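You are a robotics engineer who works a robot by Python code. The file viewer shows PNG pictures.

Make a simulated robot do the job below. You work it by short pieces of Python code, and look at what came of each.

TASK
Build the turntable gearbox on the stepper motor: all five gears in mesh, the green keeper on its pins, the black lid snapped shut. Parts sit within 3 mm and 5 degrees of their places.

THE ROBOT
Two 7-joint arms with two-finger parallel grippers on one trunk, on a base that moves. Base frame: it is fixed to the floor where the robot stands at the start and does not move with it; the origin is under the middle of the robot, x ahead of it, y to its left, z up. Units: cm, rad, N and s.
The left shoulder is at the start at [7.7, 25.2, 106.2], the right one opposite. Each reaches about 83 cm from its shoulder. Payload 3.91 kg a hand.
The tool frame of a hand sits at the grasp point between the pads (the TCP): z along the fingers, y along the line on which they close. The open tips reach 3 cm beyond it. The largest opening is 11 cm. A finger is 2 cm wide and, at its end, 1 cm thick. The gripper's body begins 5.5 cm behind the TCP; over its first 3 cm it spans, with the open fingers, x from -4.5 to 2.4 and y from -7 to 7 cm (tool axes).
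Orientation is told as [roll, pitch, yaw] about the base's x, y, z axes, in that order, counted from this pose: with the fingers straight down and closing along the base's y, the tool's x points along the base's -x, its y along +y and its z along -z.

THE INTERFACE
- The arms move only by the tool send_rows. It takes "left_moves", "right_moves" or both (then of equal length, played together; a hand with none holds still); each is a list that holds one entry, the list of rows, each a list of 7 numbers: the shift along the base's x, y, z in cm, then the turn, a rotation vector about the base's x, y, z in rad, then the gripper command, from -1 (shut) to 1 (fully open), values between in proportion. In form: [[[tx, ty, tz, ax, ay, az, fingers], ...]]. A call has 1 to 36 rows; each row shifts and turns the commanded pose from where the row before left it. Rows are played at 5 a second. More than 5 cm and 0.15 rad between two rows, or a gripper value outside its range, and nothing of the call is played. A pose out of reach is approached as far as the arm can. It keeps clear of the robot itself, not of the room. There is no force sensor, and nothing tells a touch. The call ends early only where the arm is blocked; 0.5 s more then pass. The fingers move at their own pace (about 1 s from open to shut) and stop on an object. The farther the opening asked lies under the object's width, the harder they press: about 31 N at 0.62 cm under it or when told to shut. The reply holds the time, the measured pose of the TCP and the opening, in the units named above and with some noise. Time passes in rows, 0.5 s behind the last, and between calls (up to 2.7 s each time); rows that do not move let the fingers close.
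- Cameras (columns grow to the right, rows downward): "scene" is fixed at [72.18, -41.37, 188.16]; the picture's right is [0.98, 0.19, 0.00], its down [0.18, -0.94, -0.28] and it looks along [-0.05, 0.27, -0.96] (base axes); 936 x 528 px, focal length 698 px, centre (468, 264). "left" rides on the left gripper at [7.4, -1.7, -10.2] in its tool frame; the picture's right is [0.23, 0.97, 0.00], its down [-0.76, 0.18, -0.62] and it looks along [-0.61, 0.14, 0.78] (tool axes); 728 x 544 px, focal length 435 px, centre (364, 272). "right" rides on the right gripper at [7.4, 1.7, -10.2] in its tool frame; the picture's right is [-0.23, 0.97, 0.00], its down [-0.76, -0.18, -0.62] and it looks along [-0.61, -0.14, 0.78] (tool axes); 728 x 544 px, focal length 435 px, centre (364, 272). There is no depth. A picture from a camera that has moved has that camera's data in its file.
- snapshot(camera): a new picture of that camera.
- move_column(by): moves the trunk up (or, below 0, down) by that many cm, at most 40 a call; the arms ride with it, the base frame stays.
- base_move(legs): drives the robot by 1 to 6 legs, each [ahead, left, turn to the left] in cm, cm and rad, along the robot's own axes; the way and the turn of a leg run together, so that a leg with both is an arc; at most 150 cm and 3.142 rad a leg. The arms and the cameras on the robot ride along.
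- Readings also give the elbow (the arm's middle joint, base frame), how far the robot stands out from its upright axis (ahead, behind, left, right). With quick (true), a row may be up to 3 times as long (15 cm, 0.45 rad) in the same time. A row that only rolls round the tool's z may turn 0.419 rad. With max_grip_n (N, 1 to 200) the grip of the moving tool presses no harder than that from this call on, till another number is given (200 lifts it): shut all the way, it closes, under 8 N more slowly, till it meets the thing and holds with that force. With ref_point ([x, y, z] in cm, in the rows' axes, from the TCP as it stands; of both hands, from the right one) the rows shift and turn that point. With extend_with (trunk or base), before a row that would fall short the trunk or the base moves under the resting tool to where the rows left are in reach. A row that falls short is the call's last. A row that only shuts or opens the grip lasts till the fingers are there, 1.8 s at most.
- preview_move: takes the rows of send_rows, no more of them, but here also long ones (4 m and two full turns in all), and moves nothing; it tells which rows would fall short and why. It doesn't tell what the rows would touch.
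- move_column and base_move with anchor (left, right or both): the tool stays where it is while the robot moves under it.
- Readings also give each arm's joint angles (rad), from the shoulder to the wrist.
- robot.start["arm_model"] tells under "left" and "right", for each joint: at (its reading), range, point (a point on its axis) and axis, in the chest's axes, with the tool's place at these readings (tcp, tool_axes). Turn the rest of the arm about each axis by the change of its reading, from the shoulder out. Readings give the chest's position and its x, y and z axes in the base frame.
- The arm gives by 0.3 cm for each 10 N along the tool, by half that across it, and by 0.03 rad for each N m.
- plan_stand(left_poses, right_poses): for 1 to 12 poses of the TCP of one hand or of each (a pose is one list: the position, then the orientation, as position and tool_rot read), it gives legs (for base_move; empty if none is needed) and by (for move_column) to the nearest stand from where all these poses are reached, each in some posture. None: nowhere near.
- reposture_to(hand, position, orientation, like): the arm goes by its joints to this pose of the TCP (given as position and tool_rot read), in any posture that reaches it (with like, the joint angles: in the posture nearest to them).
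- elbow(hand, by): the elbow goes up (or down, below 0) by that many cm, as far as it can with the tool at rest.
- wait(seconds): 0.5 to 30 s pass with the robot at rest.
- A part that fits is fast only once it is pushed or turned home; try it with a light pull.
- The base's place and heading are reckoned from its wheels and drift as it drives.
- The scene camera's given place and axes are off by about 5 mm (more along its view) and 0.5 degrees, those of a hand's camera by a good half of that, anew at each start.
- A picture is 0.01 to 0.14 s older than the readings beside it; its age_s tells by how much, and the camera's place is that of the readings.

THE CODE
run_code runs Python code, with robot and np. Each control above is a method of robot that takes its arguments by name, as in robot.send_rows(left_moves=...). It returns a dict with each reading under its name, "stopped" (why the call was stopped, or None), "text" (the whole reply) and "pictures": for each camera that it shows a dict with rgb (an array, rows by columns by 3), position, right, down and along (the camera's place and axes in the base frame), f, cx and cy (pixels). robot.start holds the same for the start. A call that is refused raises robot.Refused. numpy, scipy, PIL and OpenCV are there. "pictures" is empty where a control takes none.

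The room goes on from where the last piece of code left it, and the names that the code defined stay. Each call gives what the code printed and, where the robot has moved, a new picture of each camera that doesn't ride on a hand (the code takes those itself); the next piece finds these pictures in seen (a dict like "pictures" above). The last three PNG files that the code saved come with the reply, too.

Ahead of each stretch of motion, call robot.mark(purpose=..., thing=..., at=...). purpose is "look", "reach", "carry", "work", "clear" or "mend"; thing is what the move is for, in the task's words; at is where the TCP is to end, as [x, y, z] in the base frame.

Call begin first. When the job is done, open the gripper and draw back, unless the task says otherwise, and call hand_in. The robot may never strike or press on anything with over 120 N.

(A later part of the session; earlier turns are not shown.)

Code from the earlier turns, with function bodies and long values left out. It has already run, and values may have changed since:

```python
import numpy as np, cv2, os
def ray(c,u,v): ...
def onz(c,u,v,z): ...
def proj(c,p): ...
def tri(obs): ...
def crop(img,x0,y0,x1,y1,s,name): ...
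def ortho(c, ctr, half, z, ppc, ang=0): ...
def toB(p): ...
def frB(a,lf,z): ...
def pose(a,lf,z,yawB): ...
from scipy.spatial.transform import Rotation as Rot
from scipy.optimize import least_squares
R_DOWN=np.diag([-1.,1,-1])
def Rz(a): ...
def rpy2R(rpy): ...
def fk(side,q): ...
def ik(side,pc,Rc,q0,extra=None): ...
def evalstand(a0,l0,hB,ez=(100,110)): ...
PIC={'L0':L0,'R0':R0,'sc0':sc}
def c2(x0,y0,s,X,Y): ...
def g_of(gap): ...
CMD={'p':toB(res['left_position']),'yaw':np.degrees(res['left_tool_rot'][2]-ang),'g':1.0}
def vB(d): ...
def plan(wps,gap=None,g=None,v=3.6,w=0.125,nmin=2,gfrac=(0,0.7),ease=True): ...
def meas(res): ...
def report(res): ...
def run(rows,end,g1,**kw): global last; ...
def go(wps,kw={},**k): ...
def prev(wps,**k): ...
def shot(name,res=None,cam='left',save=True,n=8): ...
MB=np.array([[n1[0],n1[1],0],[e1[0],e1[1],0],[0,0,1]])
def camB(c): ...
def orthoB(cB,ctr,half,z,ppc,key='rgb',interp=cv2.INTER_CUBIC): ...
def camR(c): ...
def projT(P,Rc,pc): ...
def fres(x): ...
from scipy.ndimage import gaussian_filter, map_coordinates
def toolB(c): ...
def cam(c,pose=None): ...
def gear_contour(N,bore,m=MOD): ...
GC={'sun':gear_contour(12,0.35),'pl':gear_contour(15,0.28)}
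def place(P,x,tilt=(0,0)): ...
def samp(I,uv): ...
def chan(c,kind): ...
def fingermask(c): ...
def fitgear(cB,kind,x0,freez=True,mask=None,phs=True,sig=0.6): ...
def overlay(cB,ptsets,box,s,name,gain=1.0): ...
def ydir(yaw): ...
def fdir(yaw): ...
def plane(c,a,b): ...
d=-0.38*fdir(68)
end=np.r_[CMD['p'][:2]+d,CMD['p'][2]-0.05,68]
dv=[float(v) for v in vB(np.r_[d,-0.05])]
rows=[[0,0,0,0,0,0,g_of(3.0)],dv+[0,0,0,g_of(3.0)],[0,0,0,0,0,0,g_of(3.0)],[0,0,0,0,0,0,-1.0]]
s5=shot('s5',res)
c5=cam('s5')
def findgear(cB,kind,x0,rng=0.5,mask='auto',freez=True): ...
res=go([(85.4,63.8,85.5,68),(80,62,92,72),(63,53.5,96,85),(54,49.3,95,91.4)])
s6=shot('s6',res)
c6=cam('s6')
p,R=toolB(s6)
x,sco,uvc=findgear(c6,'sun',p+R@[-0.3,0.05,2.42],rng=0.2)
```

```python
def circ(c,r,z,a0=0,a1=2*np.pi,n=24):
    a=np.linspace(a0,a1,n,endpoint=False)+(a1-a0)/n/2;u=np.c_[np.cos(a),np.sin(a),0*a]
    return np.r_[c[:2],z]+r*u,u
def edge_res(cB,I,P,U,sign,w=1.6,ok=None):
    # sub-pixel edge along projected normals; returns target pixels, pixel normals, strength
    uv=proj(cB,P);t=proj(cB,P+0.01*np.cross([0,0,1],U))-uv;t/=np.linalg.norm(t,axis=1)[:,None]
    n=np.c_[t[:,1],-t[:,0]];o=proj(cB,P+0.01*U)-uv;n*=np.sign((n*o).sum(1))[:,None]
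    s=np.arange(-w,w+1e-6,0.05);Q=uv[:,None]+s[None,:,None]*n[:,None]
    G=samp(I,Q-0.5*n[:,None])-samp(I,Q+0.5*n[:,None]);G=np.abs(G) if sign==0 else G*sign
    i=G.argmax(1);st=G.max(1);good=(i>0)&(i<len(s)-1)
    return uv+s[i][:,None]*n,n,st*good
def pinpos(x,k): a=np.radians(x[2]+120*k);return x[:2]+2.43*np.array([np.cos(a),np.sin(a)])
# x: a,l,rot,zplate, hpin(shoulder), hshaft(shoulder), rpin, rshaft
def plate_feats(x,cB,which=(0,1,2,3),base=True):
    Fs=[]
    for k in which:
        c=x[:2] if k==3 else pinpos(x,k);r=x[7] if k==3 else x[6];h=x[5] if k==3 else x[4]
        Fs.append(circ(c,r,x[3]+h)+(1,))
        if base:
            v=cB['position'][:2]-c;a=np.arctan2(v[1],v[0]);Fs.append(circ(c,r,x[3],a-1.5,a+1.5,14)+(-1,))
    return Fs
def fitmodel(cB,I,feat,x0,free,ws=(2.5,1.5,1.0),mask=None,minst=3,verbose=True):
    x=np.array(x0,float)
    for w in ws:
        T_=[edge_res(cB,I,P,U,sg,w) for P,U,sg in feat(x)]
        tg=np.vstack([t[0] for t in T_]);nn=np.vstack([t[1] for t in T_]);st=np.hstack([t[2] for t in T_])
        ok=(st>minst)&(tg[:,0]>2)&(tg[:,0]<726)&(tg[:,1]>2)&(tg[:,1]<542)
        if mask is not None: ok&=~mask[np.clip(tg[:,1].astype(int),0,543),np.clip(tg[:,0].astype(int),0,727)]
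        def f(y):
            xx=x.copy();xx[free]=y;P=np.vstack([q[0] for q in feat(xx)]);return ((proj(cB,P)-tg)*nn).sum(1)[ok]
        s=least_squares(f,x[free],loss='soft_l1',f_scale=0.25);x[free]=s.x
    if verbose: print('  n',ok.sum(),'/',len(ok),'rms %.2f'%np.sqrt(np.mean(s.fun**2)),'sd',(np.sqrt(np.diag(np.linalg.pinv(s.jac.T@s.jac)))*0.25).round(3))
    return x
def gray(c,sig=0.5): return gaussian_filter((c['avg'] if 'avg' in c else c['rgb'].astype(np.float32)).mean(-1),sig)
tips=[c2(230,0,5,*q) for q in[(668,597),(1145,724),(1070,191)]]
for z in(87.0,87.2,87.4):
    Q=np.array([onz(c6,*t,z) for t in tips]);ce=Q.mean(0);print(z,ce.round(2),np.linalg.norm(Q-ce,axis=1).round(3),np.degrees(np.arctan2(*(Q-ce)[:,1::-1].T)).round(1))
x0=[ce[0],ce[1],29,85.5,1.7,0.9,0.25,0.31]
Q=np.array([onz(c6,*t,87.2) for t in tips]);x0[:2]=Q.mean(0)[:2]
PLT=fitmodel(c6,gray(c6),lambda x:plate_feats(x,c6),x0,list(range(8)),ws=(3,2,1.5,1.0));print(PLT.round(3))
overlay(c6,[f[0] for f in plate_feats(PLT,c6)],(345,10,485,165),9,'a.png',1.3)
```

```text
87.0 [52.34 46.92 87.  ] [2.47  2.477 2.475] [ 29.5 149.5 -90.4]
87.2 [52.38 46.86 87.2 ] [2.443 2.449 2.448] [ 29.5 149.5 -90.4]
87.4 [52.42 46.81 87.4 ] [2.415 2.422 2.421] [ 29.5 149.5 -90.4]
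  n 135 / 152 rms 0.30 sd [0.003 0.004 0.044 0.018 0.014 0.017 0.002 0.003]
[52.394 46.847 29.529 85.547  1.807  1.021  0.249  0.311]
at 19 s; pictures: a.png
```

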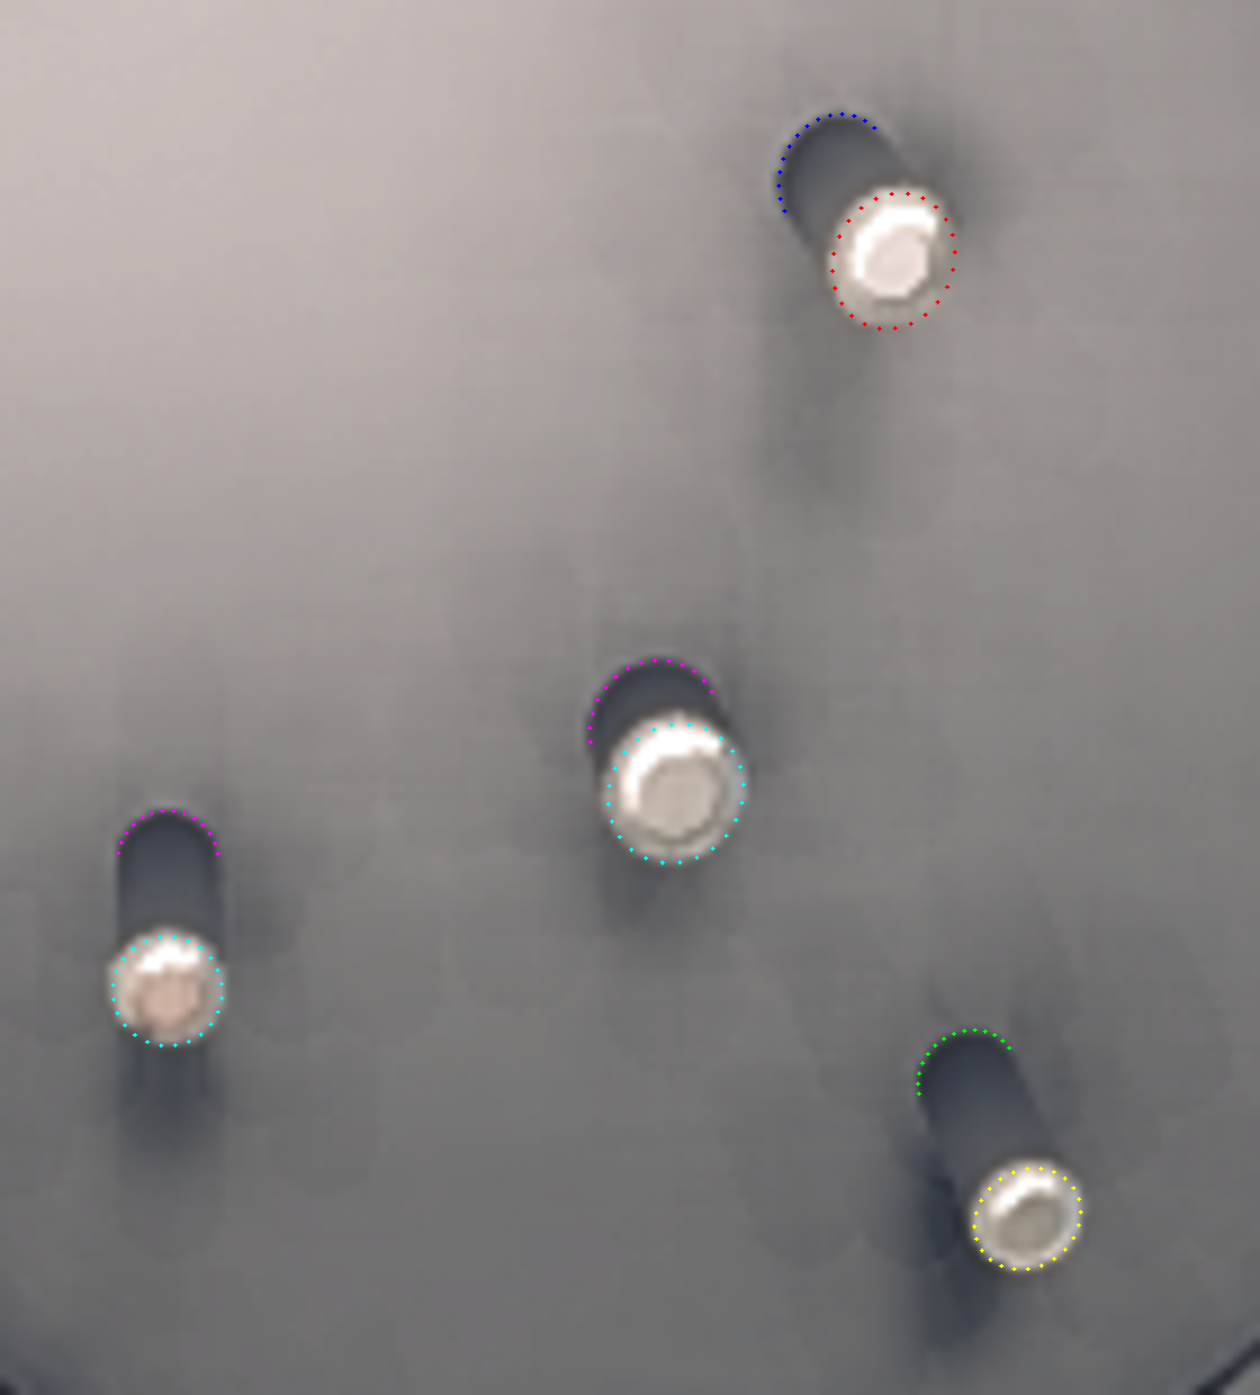

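```python
def rim_feats(x,cB):
    # x[8] rim inner radius, x[9] outer radius, x[10] rim height
    v=cB['position'][:2]-x[:2];a=np.arctan2(v[1],v[0])
    return [circ(x[:2],x[9],x[3]+x[10],n=120)+(0,),circ(x[:2],x[8],x[3]+x[10],n=120)+(-1,)]
print([np.linalg.norm(onz(c6,*c2(230,0,5,*q),85.8)[:2]-PLT[:2]).round(2) for q in[(362,400),(401,400),(1493,330),(1000,958),(950,940),(553,5),(493,5)]])
PL2=np.r_[PLT,4.55,4.85,0.25]
m6=fingermask(s6)|(cv2.dilate((s6['avg'][...,0]-s6['avg'][...,1]>45).astype(np.uint8),np.ones((5,5),np.uint8))>0)
PL2=fitmodel(c6,gray(c6),lambda x:rim_feats(x,c6),PL2,[8,9,10],ws=(3,2,1.5,1.0),mask=m6,minst=2);print(PL2.round(3))
overlay(c6,[f[0] for f in rim_feats(PL2,c6)],(295,0,545,200),6,'a.png',1.3)
```

```text
[np.float64(4.96), np.float64(4.63), np.float64(4.61), np.float64(4.83), np.float64(4.56), np.float64(4.66), np.float64(4.98)]
  n 140 / 240 rms 0.18 sd [0.002 0.002 0.006]
[52.394 46.847 29.529 85.547  1.807  1.021  0.249  0.311  4.655  4.978
  0.191]
at 19 s; pictures: a.png
```

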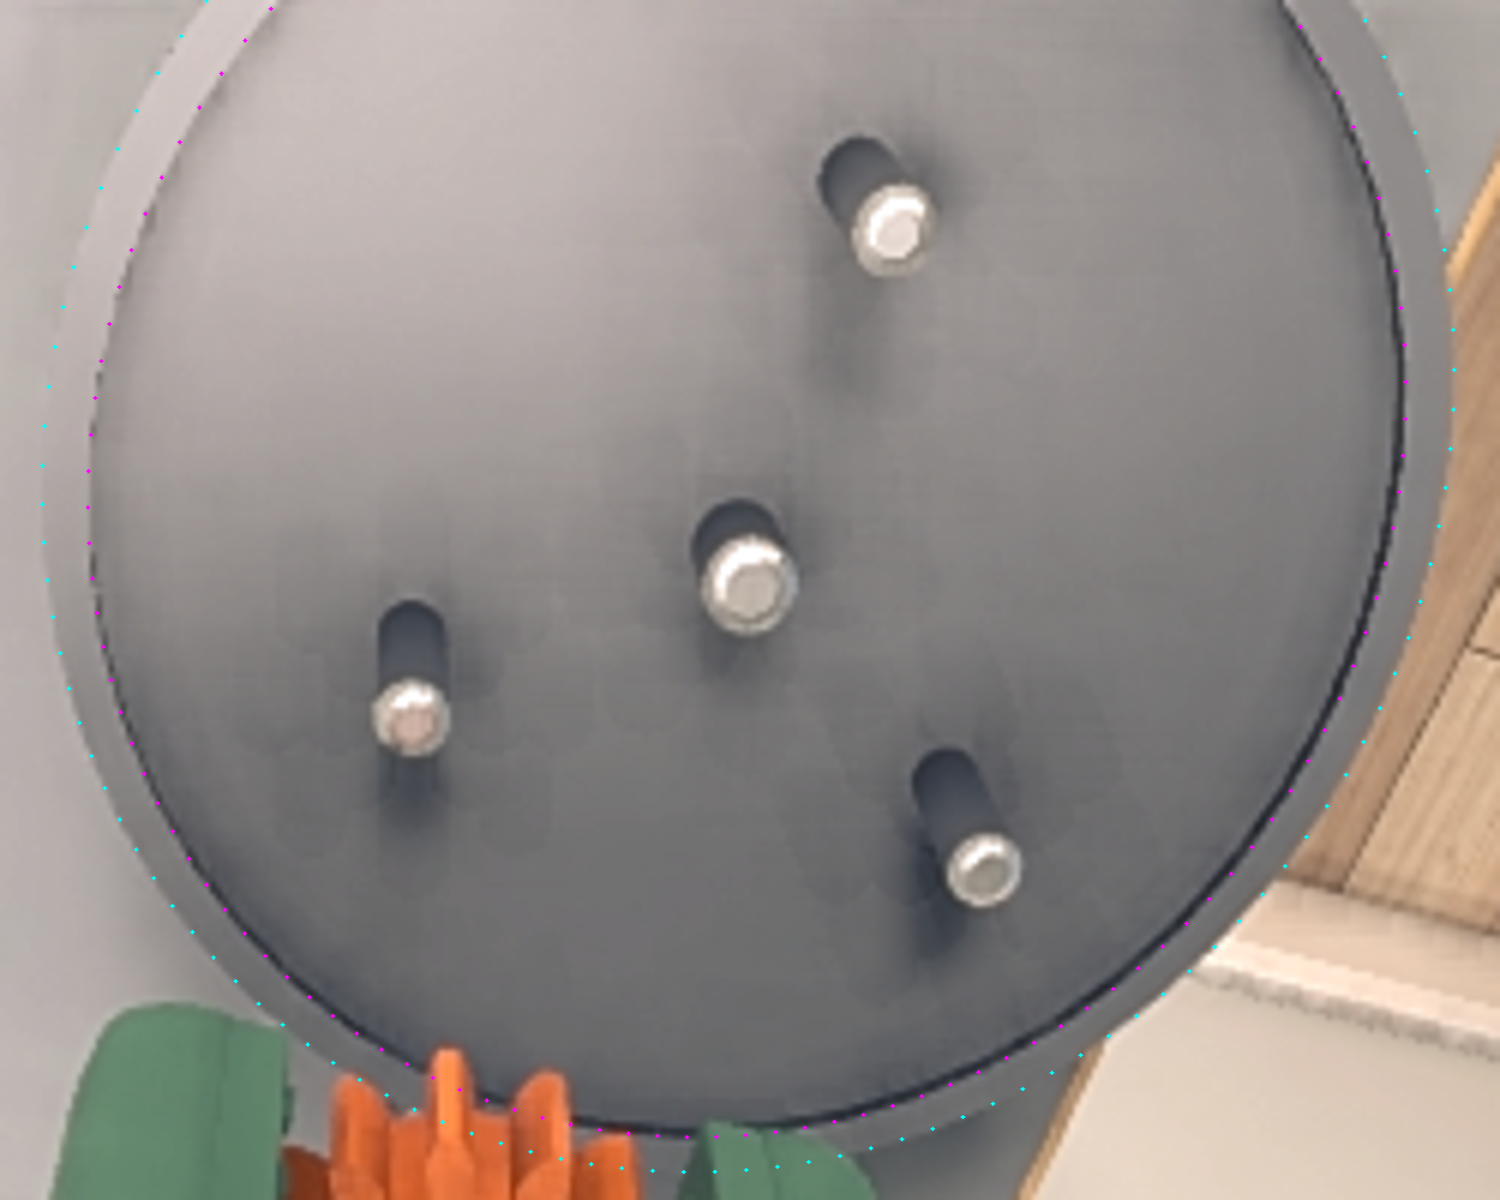

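```python
def Rtool(yaw): return Rz(np.radians(yaw))@R_DOWN
def tcp_for(point,intool,yaw): return np.asarray(point,float)-Rtool(yaw)@np.asarray(intool,float)
SUN_T=np.array([-0.30,0.05,2.42])
t=tcp_for([PLT[0],PLT[1],86.65+0.55+1.0],SUN_T,89.5);print(t)
res=go([(t[0]+0.15,t[1]+0.25,92.3,89.7),(t[0],t[1],t[2],89.5)],v=2.2)
s7=shot('s7',res);c7=cam('s7')
def handmask(c,extra=None):
    A=c['avg'];m=fingermask(c)|(cv2.dilate((A[...,0]-A[...,1]>30).astype(np.uint8),np.ones((7,7),np.uint8))>0)
    vv,uu=np.mgrid[:544,:728];m|=vv>(289+(uu-45)*(395-289)/(704-45)-5)
    return m
m=handmask(s7)
X=fitmodel(c7,gray(c7),lambda x:plate_feats(x,c7,which=(2,))+rim_feats(x,c7),PL2,[0,1,2,3],ws=(5,3,2,1.2),mask=m,minst=2);print(X.round(3))
p,R=toolB(s7)
x,sco,uvc=findgear(c7,'sun',p+R@SUN_T,rng=0.15);print(x.round(3),sco,'in tool',(R.T@(x[:3]-p)).round(2))
print('gear - shaft',(x[:2]-X[:2]).round(3),'gear bottom above plate',x[2]-1-X[3])
overlay(c7,[f[0] for f in plate_feats(X,c7)+rim_feats(X,c7)],(220,20,540,320),4,'a.png',1.3)
```

```text
[52.44139384 46.54703546 90.62      ]
t 20.4 stopped None | cmd [52.44 46.55 90.62] 89.5 | meas-cmd [ 0.16 -0.03 -0.01] 0.14 rp [-0.002, 0.004] gap 2.19
   q [2.025, 2.477, -1.391, 2.438, -1.428, 1.571, -1.342] elbow [ 21.8  51.2 108.8] chest [22.01, -21.73, 106.75] base [18.49, -16.76, -1.005]
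  n 80 / 278 rms 0.59 sd [0.003 0.005 0.267 0.007]
[52.359 46.813 33.625 85.659  1.807  1.021  0.249  0.311  4.655  4.978
  0.191]
[52.558 46.814 88.177 14.43 ] 37.085243225097656 in tool [-0.31  0.05  2.43]
gear - shaft [0.199 0.   ] gear bottom above plate 1.5179333078894928
at 20 s; pictures: scene, s7.png, a.png
```

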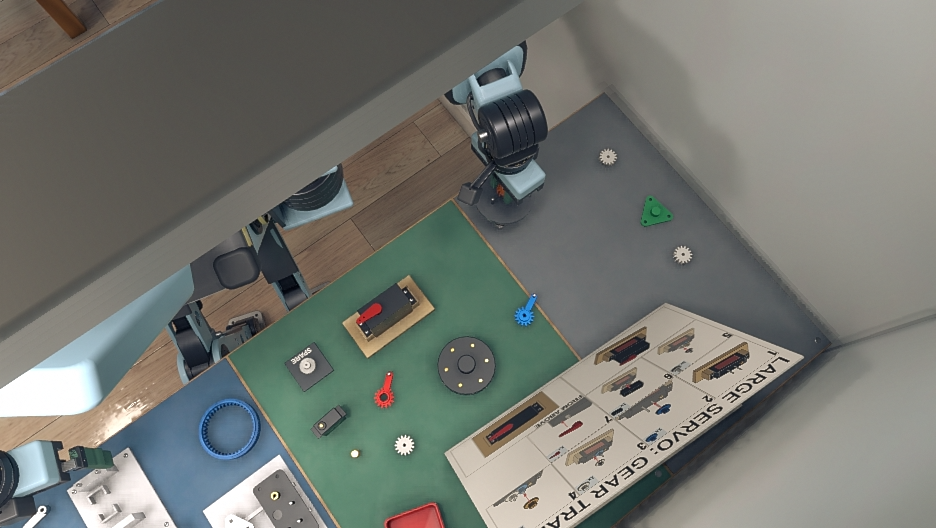

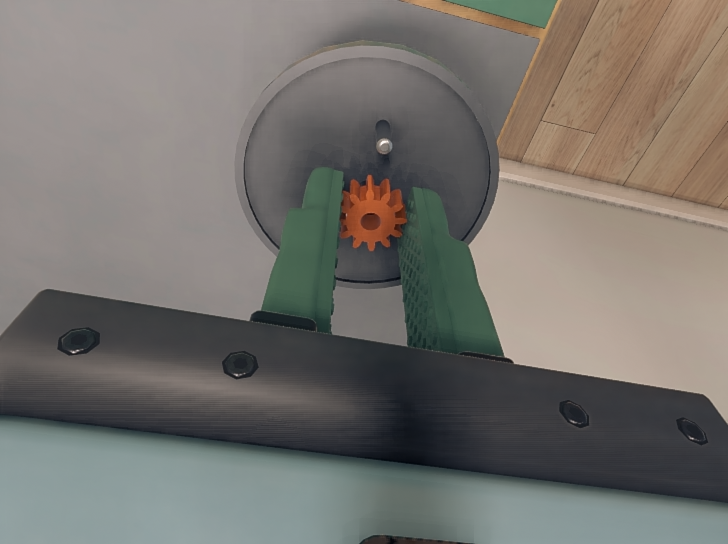

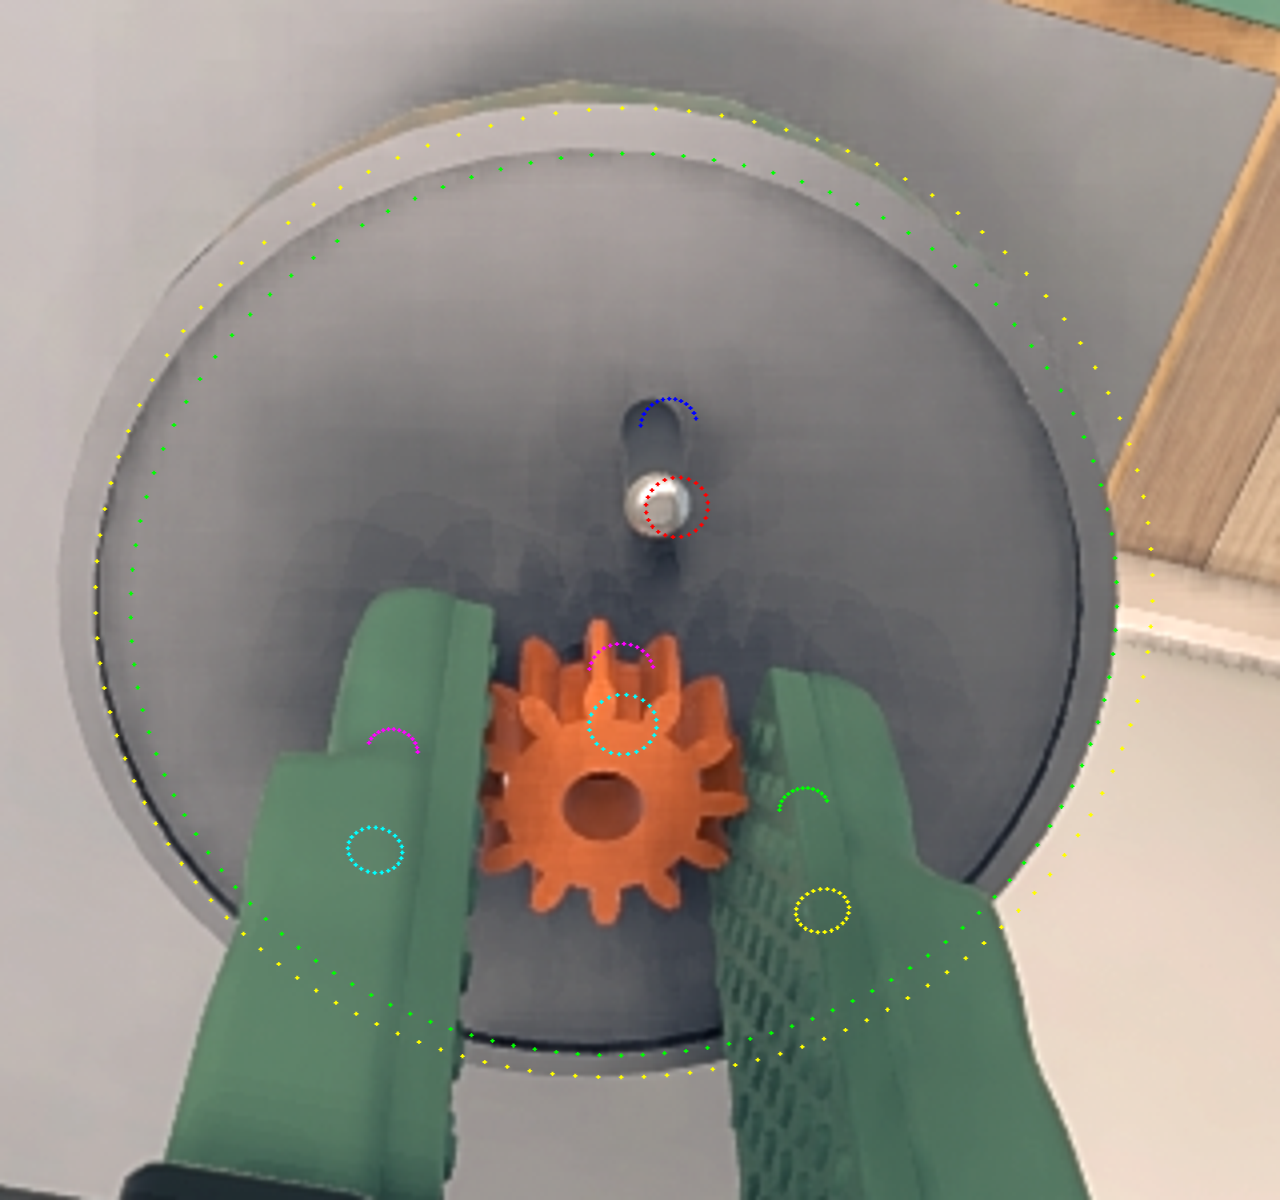

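```python
def coarse(cB,I,feat,x0,mask,rng=0.6,step=0.05,zs=(0,)):
    best=(-1e9,None);g=np.arange(-rng,rng+1e-6,step);DA,DL=np.meshgrid(g,g)
    M=(~mask).astype(np.float32) if mask is not None else np.ones(I.shape,np.float32)
    f=lambda J,uv:cv2.remap(J,(uv[...,0]-.5).astype(np.float32),(uv[...,1]-.5).astype(np.float32),cv2.INTER_LINEAR)
    for dz in zs:
        off=np.stack([DA.ravel(),DL.ravel(),0*DA.ravel()+dz],-1)[:,None,:];S=0
        for P,U,sg in feat(x0):
            a=proj(cB,(P-0.04*U)[None]+off);b=proj(cB,(P+0.04*U)[None]+off);d=f(I,a)-f(I,b)
            d=np.abs(d)*0.5 if sg==0 else d*sg
            S=S+(np.clip(d,-25,25)*f(M,a)).sum(1)
        i=S.argmax()
        if S[i]>best[0]: best=(S[i],off[i,0])
    return best[1]
def fitplate(c,m,which=(0,1,2,3),x0=None,base=True,free=[0,1,2,3]):
    x0=np.array(PL2 if x0 is None else x0);ft=lambda x:plate_feats(x,c,which=which,base=base)+rim_feats(x,c)
    o=coarse(c,gray(c,0.8),ft,x0,m,zs=(-0.2,0,0.2));x0[:2]+=o[:2];x0[3]+=o[2]
    return fitmodel(c,gray(c),ft,x0,free,ws=(2.5,1.5,1.0),mask=m,minst=2)
X=fitplate(c7,m,which=(2,));print(X.round(3))
print('gear - shaft',(x[:2]-X[:2]).round(3),'gear bottom above plate',x[2]-1-X[3])
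overlay(c7,[f[0] for f in plate_feats(X,c7)+rim_feats(X,c7)],(220,20,540,320),4,'a.png',1.3)
def fkpose(c):
    r_=c['res'];C=np.array(r_['chest position']);CA=np.array(r_['chest axes']).T
    pf,Rf,_,_=fk('left',r_['left_joint angles']);return MB@(C+CA@pf),MB@CA@Rf
for k,XX in [('s6',PL2),('s7',X)]:
    pf,Rf=fkpose(PIC[k]);pm,Rm=toolB(PIC[k]);it=Rm.T@(np.r_[XX[:2],XX[3]]-pm);cm=PIC[k]['cmd']
    print(k,'plate by meas',(pm+Rm@it).round(2),'by fk',(pf+Rf@it).round(2),'by cmd',(cm['p']+Rtool(cm['yaw'])@it).round(2),Rot.from_matrix(Rf@Rtool(cm['yaw']).T).as_rotvec().round(4),Rot.from_matrix(Rm@Rtool(cm['yaw']).T).as_rotvec().round(4))
    print(PIC[k]['res']['chest axes'],MB@PIC[k]['position']-cam(k)['position'])
```

```text
n 212 / 278 rms 0.20 sd [0.001 0.001 0.068 0.003]
[52.694 46.848 29.495 85.678  1.807  1.021  0.249  0.311  4.655  4.978
  0.191]
gear - shaft [-0.136 -0.035] gear bottom above plate 1.4992205873152216
s6 plate by meas [52.39 46.85 85.55] by fk [52.53 46.72 85.65] by cmd [52.51 46.88 85.57] [-0.0009  0.0065  0.0007] [ 0.0009  0.005  -0.0008]
[[0.4547, -0.7108, -0.5367], [0.8424, 0.5389, -0.0001], [0.2893, -0.452, 0.8438]] [-0.05575063  0.11095445  0.10466644]
s7 plate by meas [52.69 46.85 85.68] by fk [52.51 47.   85.54] by cmd [52.53 46.9  85.69] [-0.0022 -0.0024  0.0031] [-0.004  -0.002   0.0024]
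[[0.4545, -0.7104, -0.5373], [0.8423, 0.5389, 0.0], [0.2896, -0.4526, 0.8434]] [-0.24369198  0.30555118 -0.02527952]
at 20 s; pictures: a.png
```

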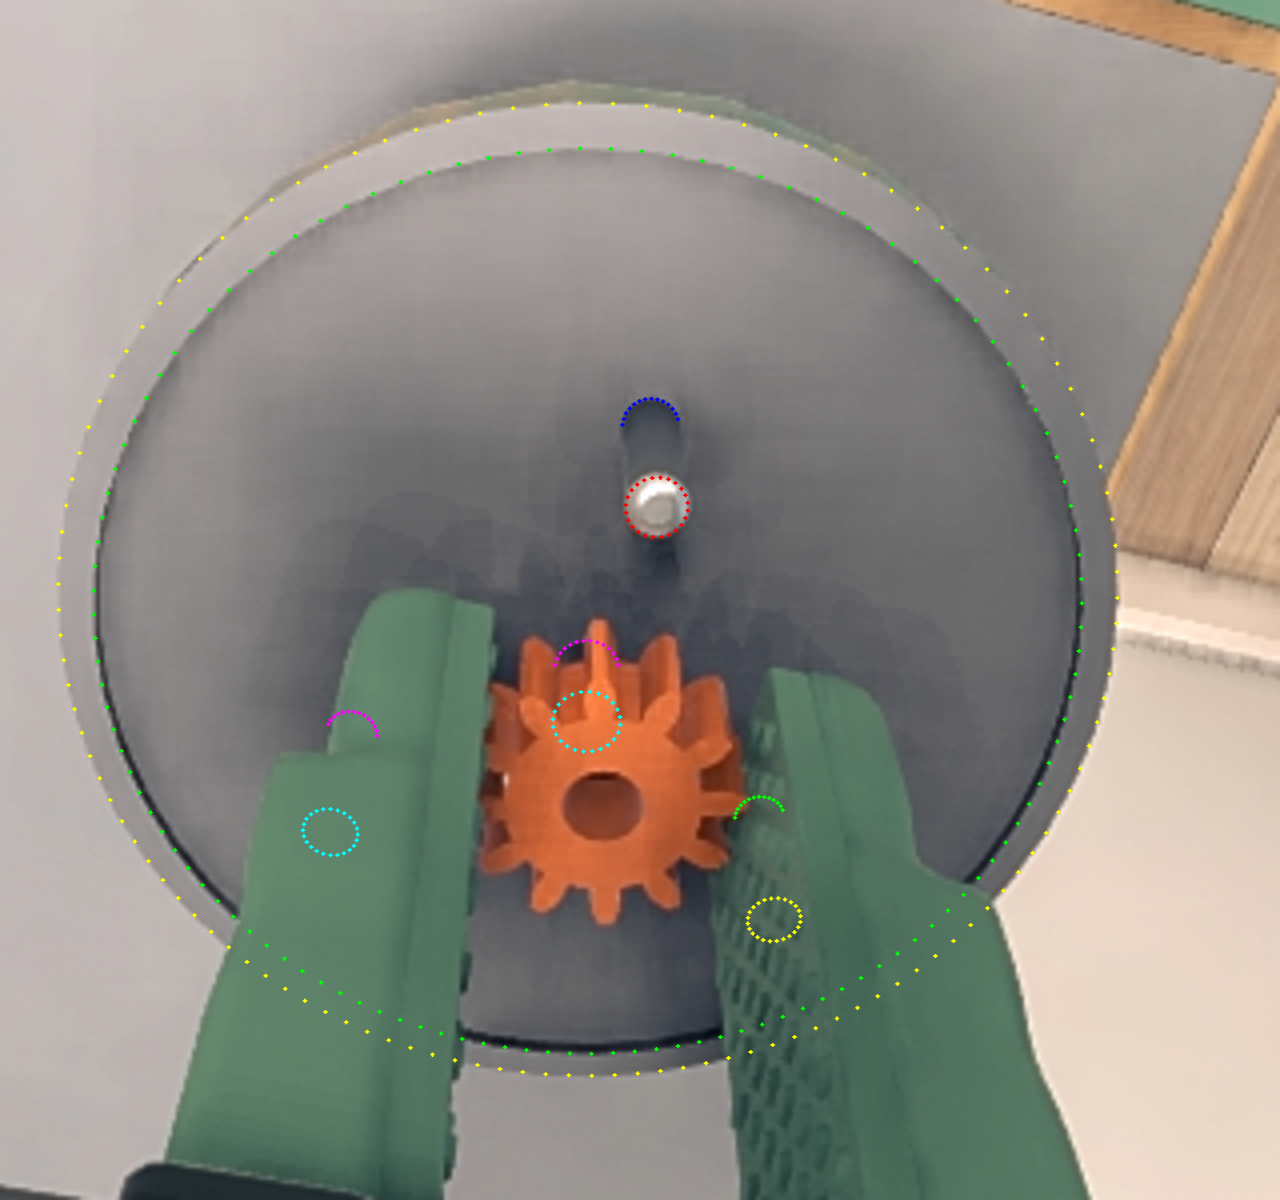

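```python
def toolB(c):
    # commanded pose (steadier than the noisy reading)
    return c['cmd']['p'].copy(),Rtool(c['cmd']['yaw'])
def rel_rows(steps,g=None):
    # steps: (da,dl,dz,dyaw[,g]) ; returns rows,end,g
    rows=[];e=np.r_[CMD['p'],CMD['yaw']];gg=CMD['g']
    for s_ in steps:
        if len(s_)>4: gg=s_[4]
        e=e+np.array(s_[:4],float);rows.append([float(v) for v in list(vB(s_[:3]))+[0,0,np.radians(s_[3]),gg]])
    return rows,e,gg
def step(steps,**kw): return run(*rel_rows(steps),**kw)
res=step([(0.13,0.035,-0.1,0),(0,0,-0.2,0),(0,0,-0.25,0),(0,0,-0.25,0)])
def check_sun(name,res):
    s=shot(name,res);c=cam(name);m=handmask(s);p,R=toolB(s)
    X=fitplate(c,m,which=(2,),x0=np.r_[52.52,46.89,29.5,85.65,PL2[4:]]);print('plate',X[:4].round(3))
    x,sco,uvc=findgear(c,'sun',p+R@SUN_T,rng=0.15);print('gear',x.round(3),round(sco,1),'in tool',(R.T@(x[:3]-p)).round(2))
    print('gear - shaft',(x[:2]-X[:2]).round(3),'gear top above plate',round(x[2]-X[3],3))
    crop(s['rgb'],290,110,470,290,6,'a.png');return X,x
X,x=check_sun('s8',res)
```

```text
t 21.5 stopped None | cmd [52.57 46.58 89.82] 89.5 | meas-cmd [ 0.02  0.1  -0.07] 0.02 rp [-0.001, 0.003] gap 2.19
   q [2.023, 2.471, -1.422, 2.436, -1.45, 1.55, -1.342] elbow [ 22.   50.9 109. ] chest [22.01, -21.74, 106.75] base [18.49, -16.76, -1.005]
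  n 210 / 278 rms 0.27 sd [0.001 0.001 0.069 0.003]
plate [52.524 46.867 29.443 85.711]
gear [52.528 46.889 87.395 14.294] 39.4 in tool [-0.31  0.05  2.43]
gear - shaft [0.004 0.022] gear top above plate 1.684
at 22 s; pictures: scene, s8.png, a.png
```

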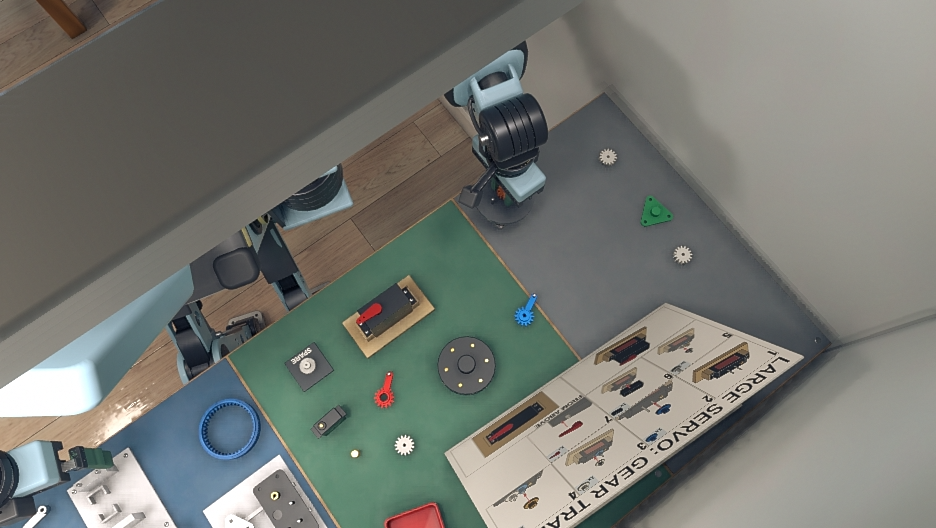

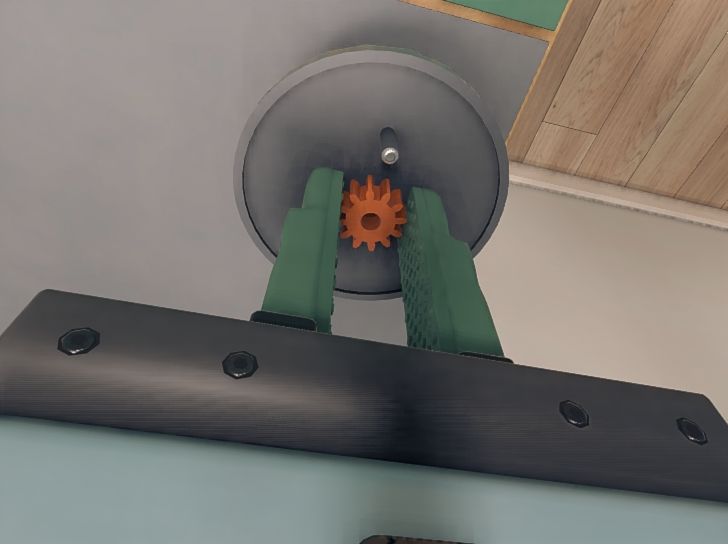

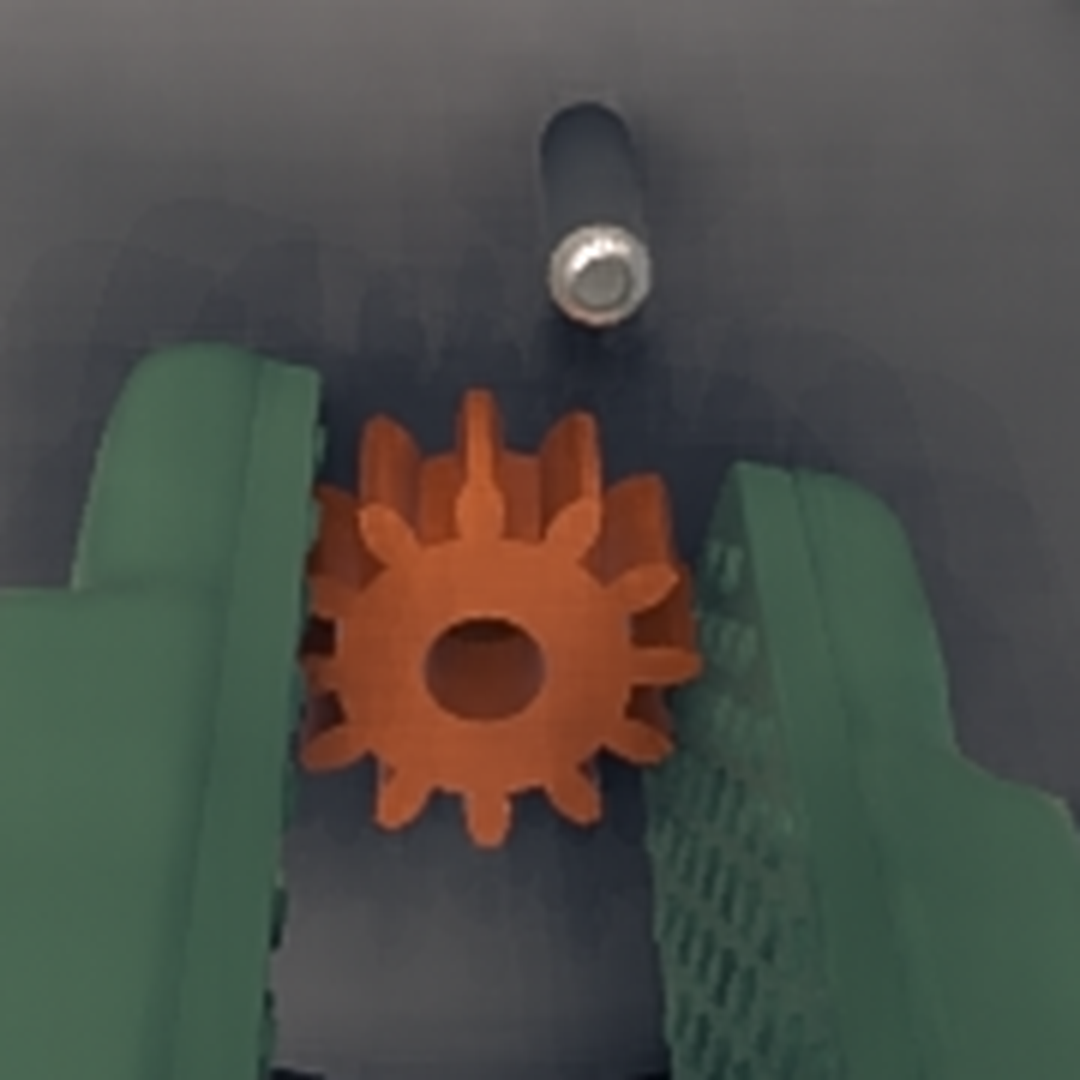

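```python
robot.mark(purpose='work',thing='orange sun gear',at=[float(v) for v in frB(52.57,46.57,89.1)])
res=step([(0,-0.01,-0.3,0),(0,0,-0.3,0),(0,0,-0.25,0),(0,0,-0.2,0)])
X,x=check_sun('s9',res)
```

```text
t 22.5 stopped None | cmd [52.57 46.57 88.77] 89.5 | meas-cmd [ 0.09 -0.03  0.43] 0.19 rp [-0.002, 0.0] gap 2.19
   q [2.021, 2.471, -1.447, 2.44, -1.473, 1.531, -1.339] elbow [ 22.1  50.8 109.2] chest [21.95, -21.89, 106.97] base [18.49, -16.76, -1.005]
  n 210 / 278 rms 0.22 sd [0.001 0.001 0.066 0.003]
plate [52.508 46.863 29.482 85.316]
gear [52.535 46.851 86.386 14.32 ] 38.8 in tool [-0.28  0.04  2.38]
gear - shaft [ 0.027 -0.011] gear top above plate 1.07
at 23 s; pictures: scene, s9.png, a.png
```

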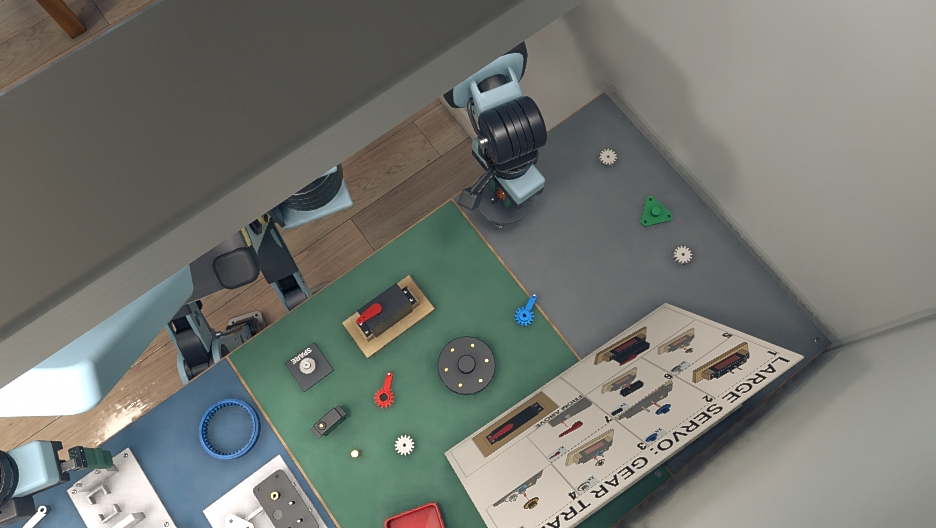

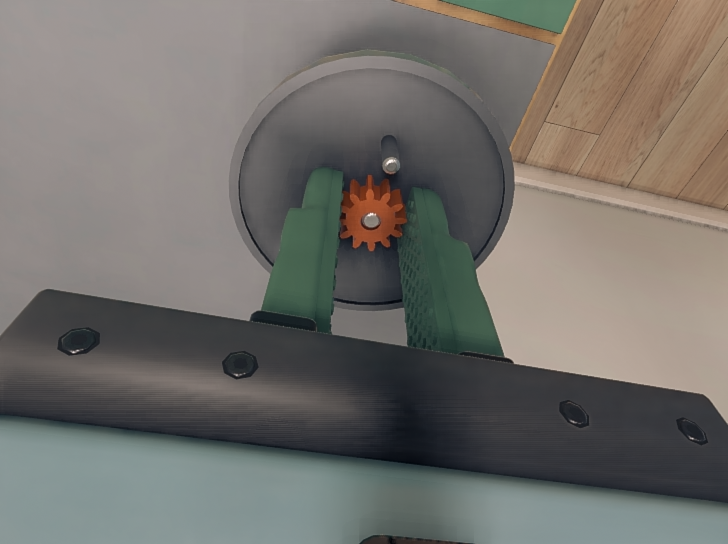

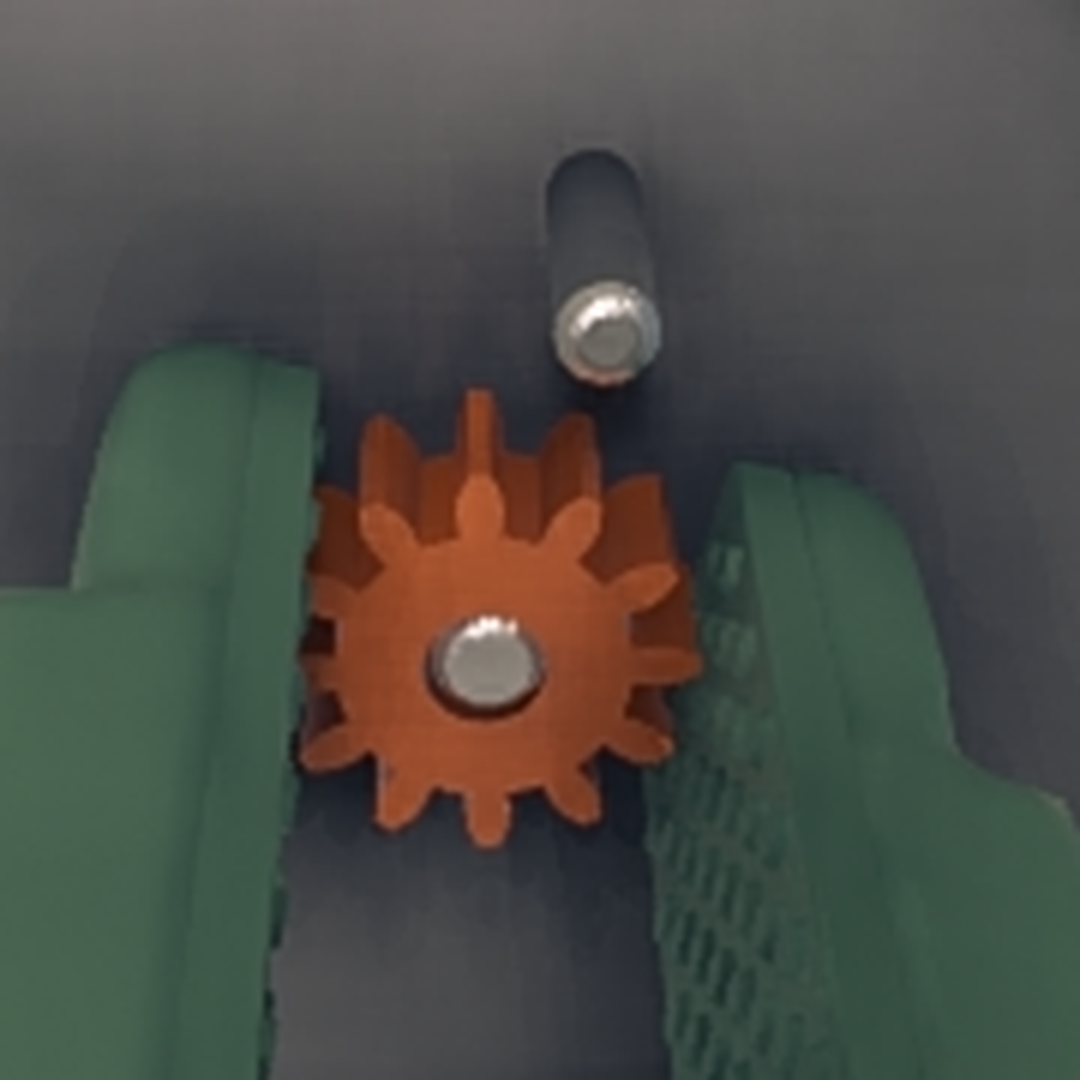

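```python
c9=cam('s9')
def vert_z(c,xy,u,v):
    o,d=ray(c,u,v);t=((np.asarray(xy)-o[:2])@d[:2])/(d[:2]@d[:2]);return o[2]+t*d[2]
for k,kk in [('s9',x)]:
    c=cam(k)
    for ang_t,uvb,uvt in [(14.32+270,(478,390),(480,476)),(14.32+240,(580,411),(591,499))]:
        xy=kk[:2]+1.26*fdir(ang_t)
        print(ang_t,'bottom z',vert_z(c,xy,*c2(290,110,6,*uvb)).round(3),'top z',vert_z(c,xy,*c2(290,110,6,*uvt)).round(3),'plate',X[3].round(3))
print('shaft top z',vert_z(c9,X[:2],*c2(290,110,6,489,664)).round(3),'pin top',vert_z(c9,pinpos(X,2),*c2(290,110,6,607,339)).round(3))
Xb=fitmodel(c9,gray(c9),lambda x:plate_feats(x,c9,which=(2,))[1:],X,[3],ws=(2,1.2),minst=2);print('plate z from pin foot',Xb[3].round(3))
```

```text
284.32 bottom z 85.441 top z 86.465 plate 85.316
254.32 bottom z 85.388 top z 86.434 plate 85.316
shaft top z 86.296 pin top 87.127
  n 14 / 14 rms 0.08 sd [0.008]
plate z from pin foot 85.312
at 23 s; pictures: none, as the robot has not moved
```

```python
res=step([(0,0,-0.2,0),(0,0,-0.15,0)])
X,x=check_sun('s10',res)
res=step([(0,0,0.4,0),(0,0,0.35,0),(0,0,0.2,0)])
X,x=check_sun('s11',res)
```

```text
t 23.3 stopped None | cmd [52.57 46.57 88.42] 89.5 | meas-cmd [ 0.09 -0.04  0.77] 0.19 rp [-0.001, -0.002] gap 2.19
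   q [2.035, 2.466, -1.457, 2.438, -1.482, 1.541, -1.337] elbow [ 22.1  51.1 108.6] chest [21.75, -22.01, 107.03] base [18.49, -16.76, -1.005]
  n 87 / 278 rms 0.43 sd [0.002 0.003 0.128 0.004]
plate [52.724 46.684 28.937 85.416]
gear [52.534 46.855 86.04  14.32 ] 39.9 in tool [-0.28  0.04  2.38]
gear - shaft [-0.19   0.171] gear top above plate 0.624
t 24.2 stopped None | cmd [52.57 46.57 89.37] 89.5 | meas-cmd [ 0.02  0.11 -0.05] 0.19 rp [-0.001, 0.002] gap 2.19
   q [2.033, 2.47, -1.449, 2.44, -1.473, 1.543, -1.339] elbow [ 22.   50.8 108.9] chest [21.88, -21.83, 106.99] base [18.49, -16.76, -1.005]
  n 205 / 278 rms 0.25 sd [0.001 0.001 0.066 0.003]
plate [52.503 46.858 29.449 85.884]
gear [52.53  46.865 86.976 14.333] 40.0 in tool [-0.29  0.04  2.39]
gear - shaft [0.027 0.006] gear top above plate 1.092
at 24 s; pictures: scene, s10.png, s11.png, a.png
```

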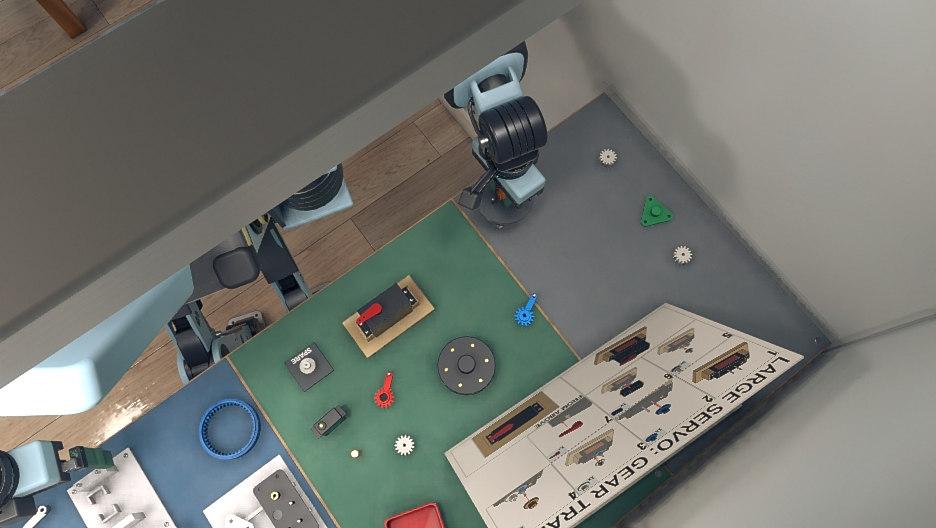

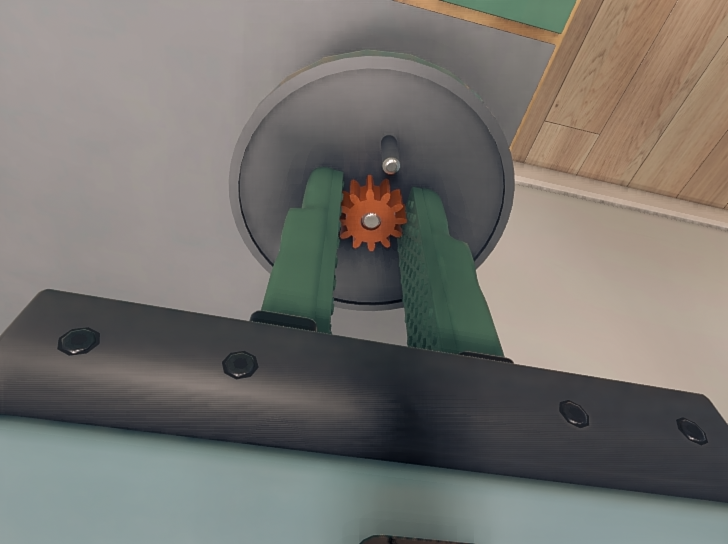

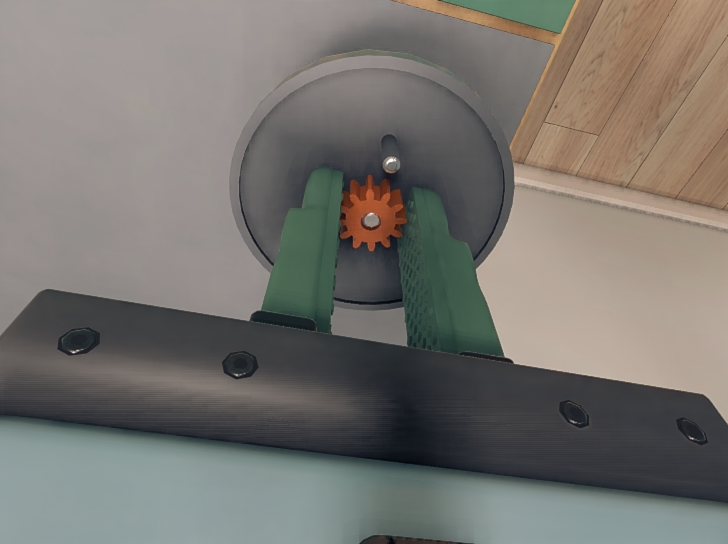

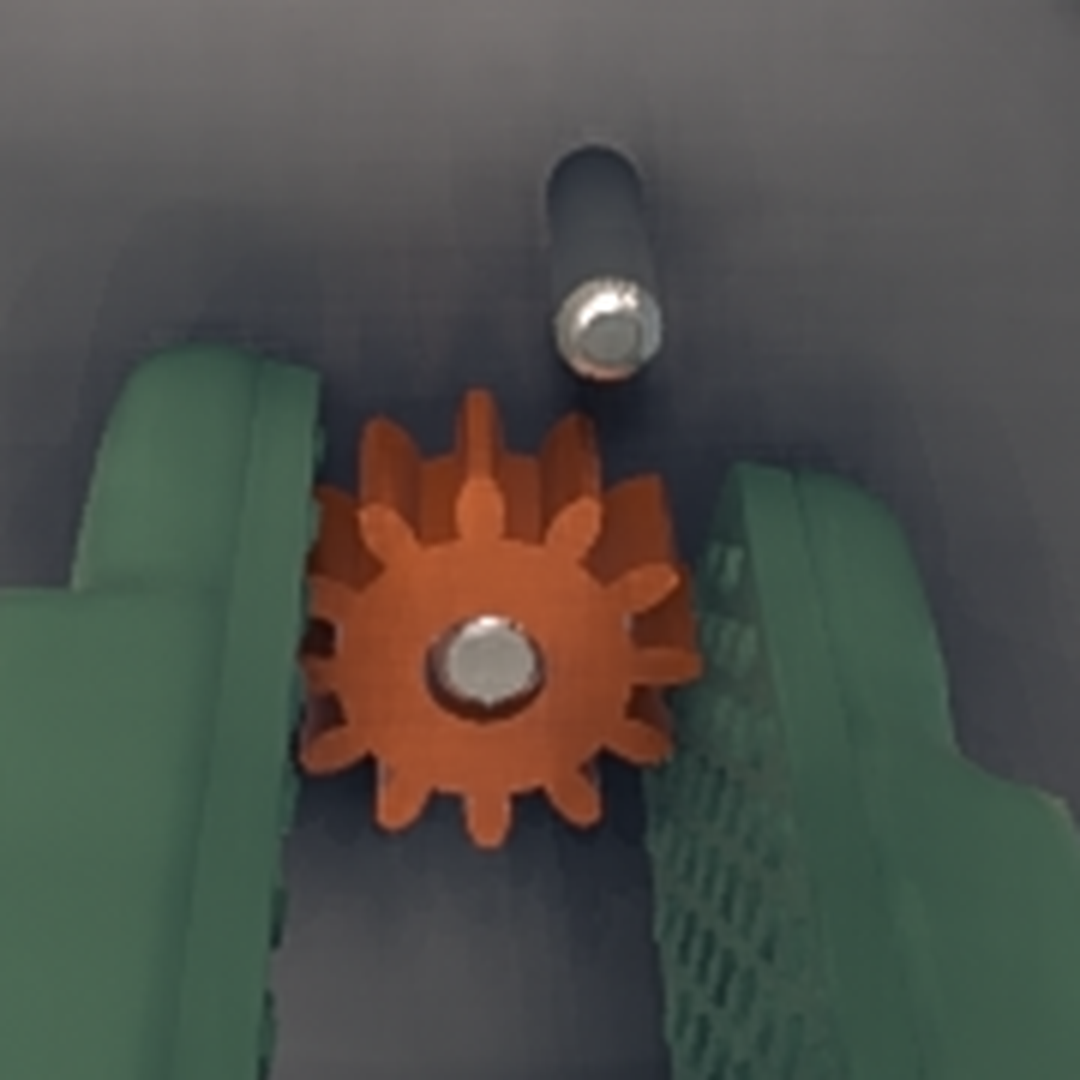

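```python
res=step([(0,0,0.28,0)])
def check_sun(name,res):
    s=shot(name,res,save=False);c=cam(name);m=handmask(s);p,R=toolB(s)
    x,sco,uvc=findgear(c,'sun',p+R@SUN_T,rng=0.15);print('gear',x.round(3),round(sco,1),'in tool',(R.T@(x[:3]-p)).round(2))
    X=fitplate(c,m,which=(2,),x0=np.r_[52.52,46.87,29.5,x[2]-1.25,PL2[4:]]);print('plate',X[:4].round(3))
    print('gear - shaft',(x[:2]-X[:2]).round(3),'gear top above plate',round(x[2]-X[3],3))
    crop(s['rgb'],290,110,470,290,6,'a.png');return X,x
X,x=check_sun('s12',res)
```

```text
t 24.7 stopped None | cmd [52.57 46.57 89.65] 89.5 | meas-cmd [ 0.08 -0.03 -0.04] 0.25 rp [-0.001, 0.001] gap 2.19
   q [2.032, 2.47, -1.436, 2.438, -1.463, 1.55, -1.339] elbow [ 22.  51. 109.] chest [21.88, -21.83, 107.0] base [18.49, -16.76, -1.005]
gear [52.53  46.868 87.251 14.335] 42.2 in tool [-0.3   0.04  2.4 ]
  n 202 / 278 rms 0.24 sd [0.001 0.001 0.069 0.003]
plate [52.523 46.869 29.476 85.834]
gear - shaft [ 0.006 -0.001] gear top above plate 1.416
at 25 s; pictures: scene, a.png
```

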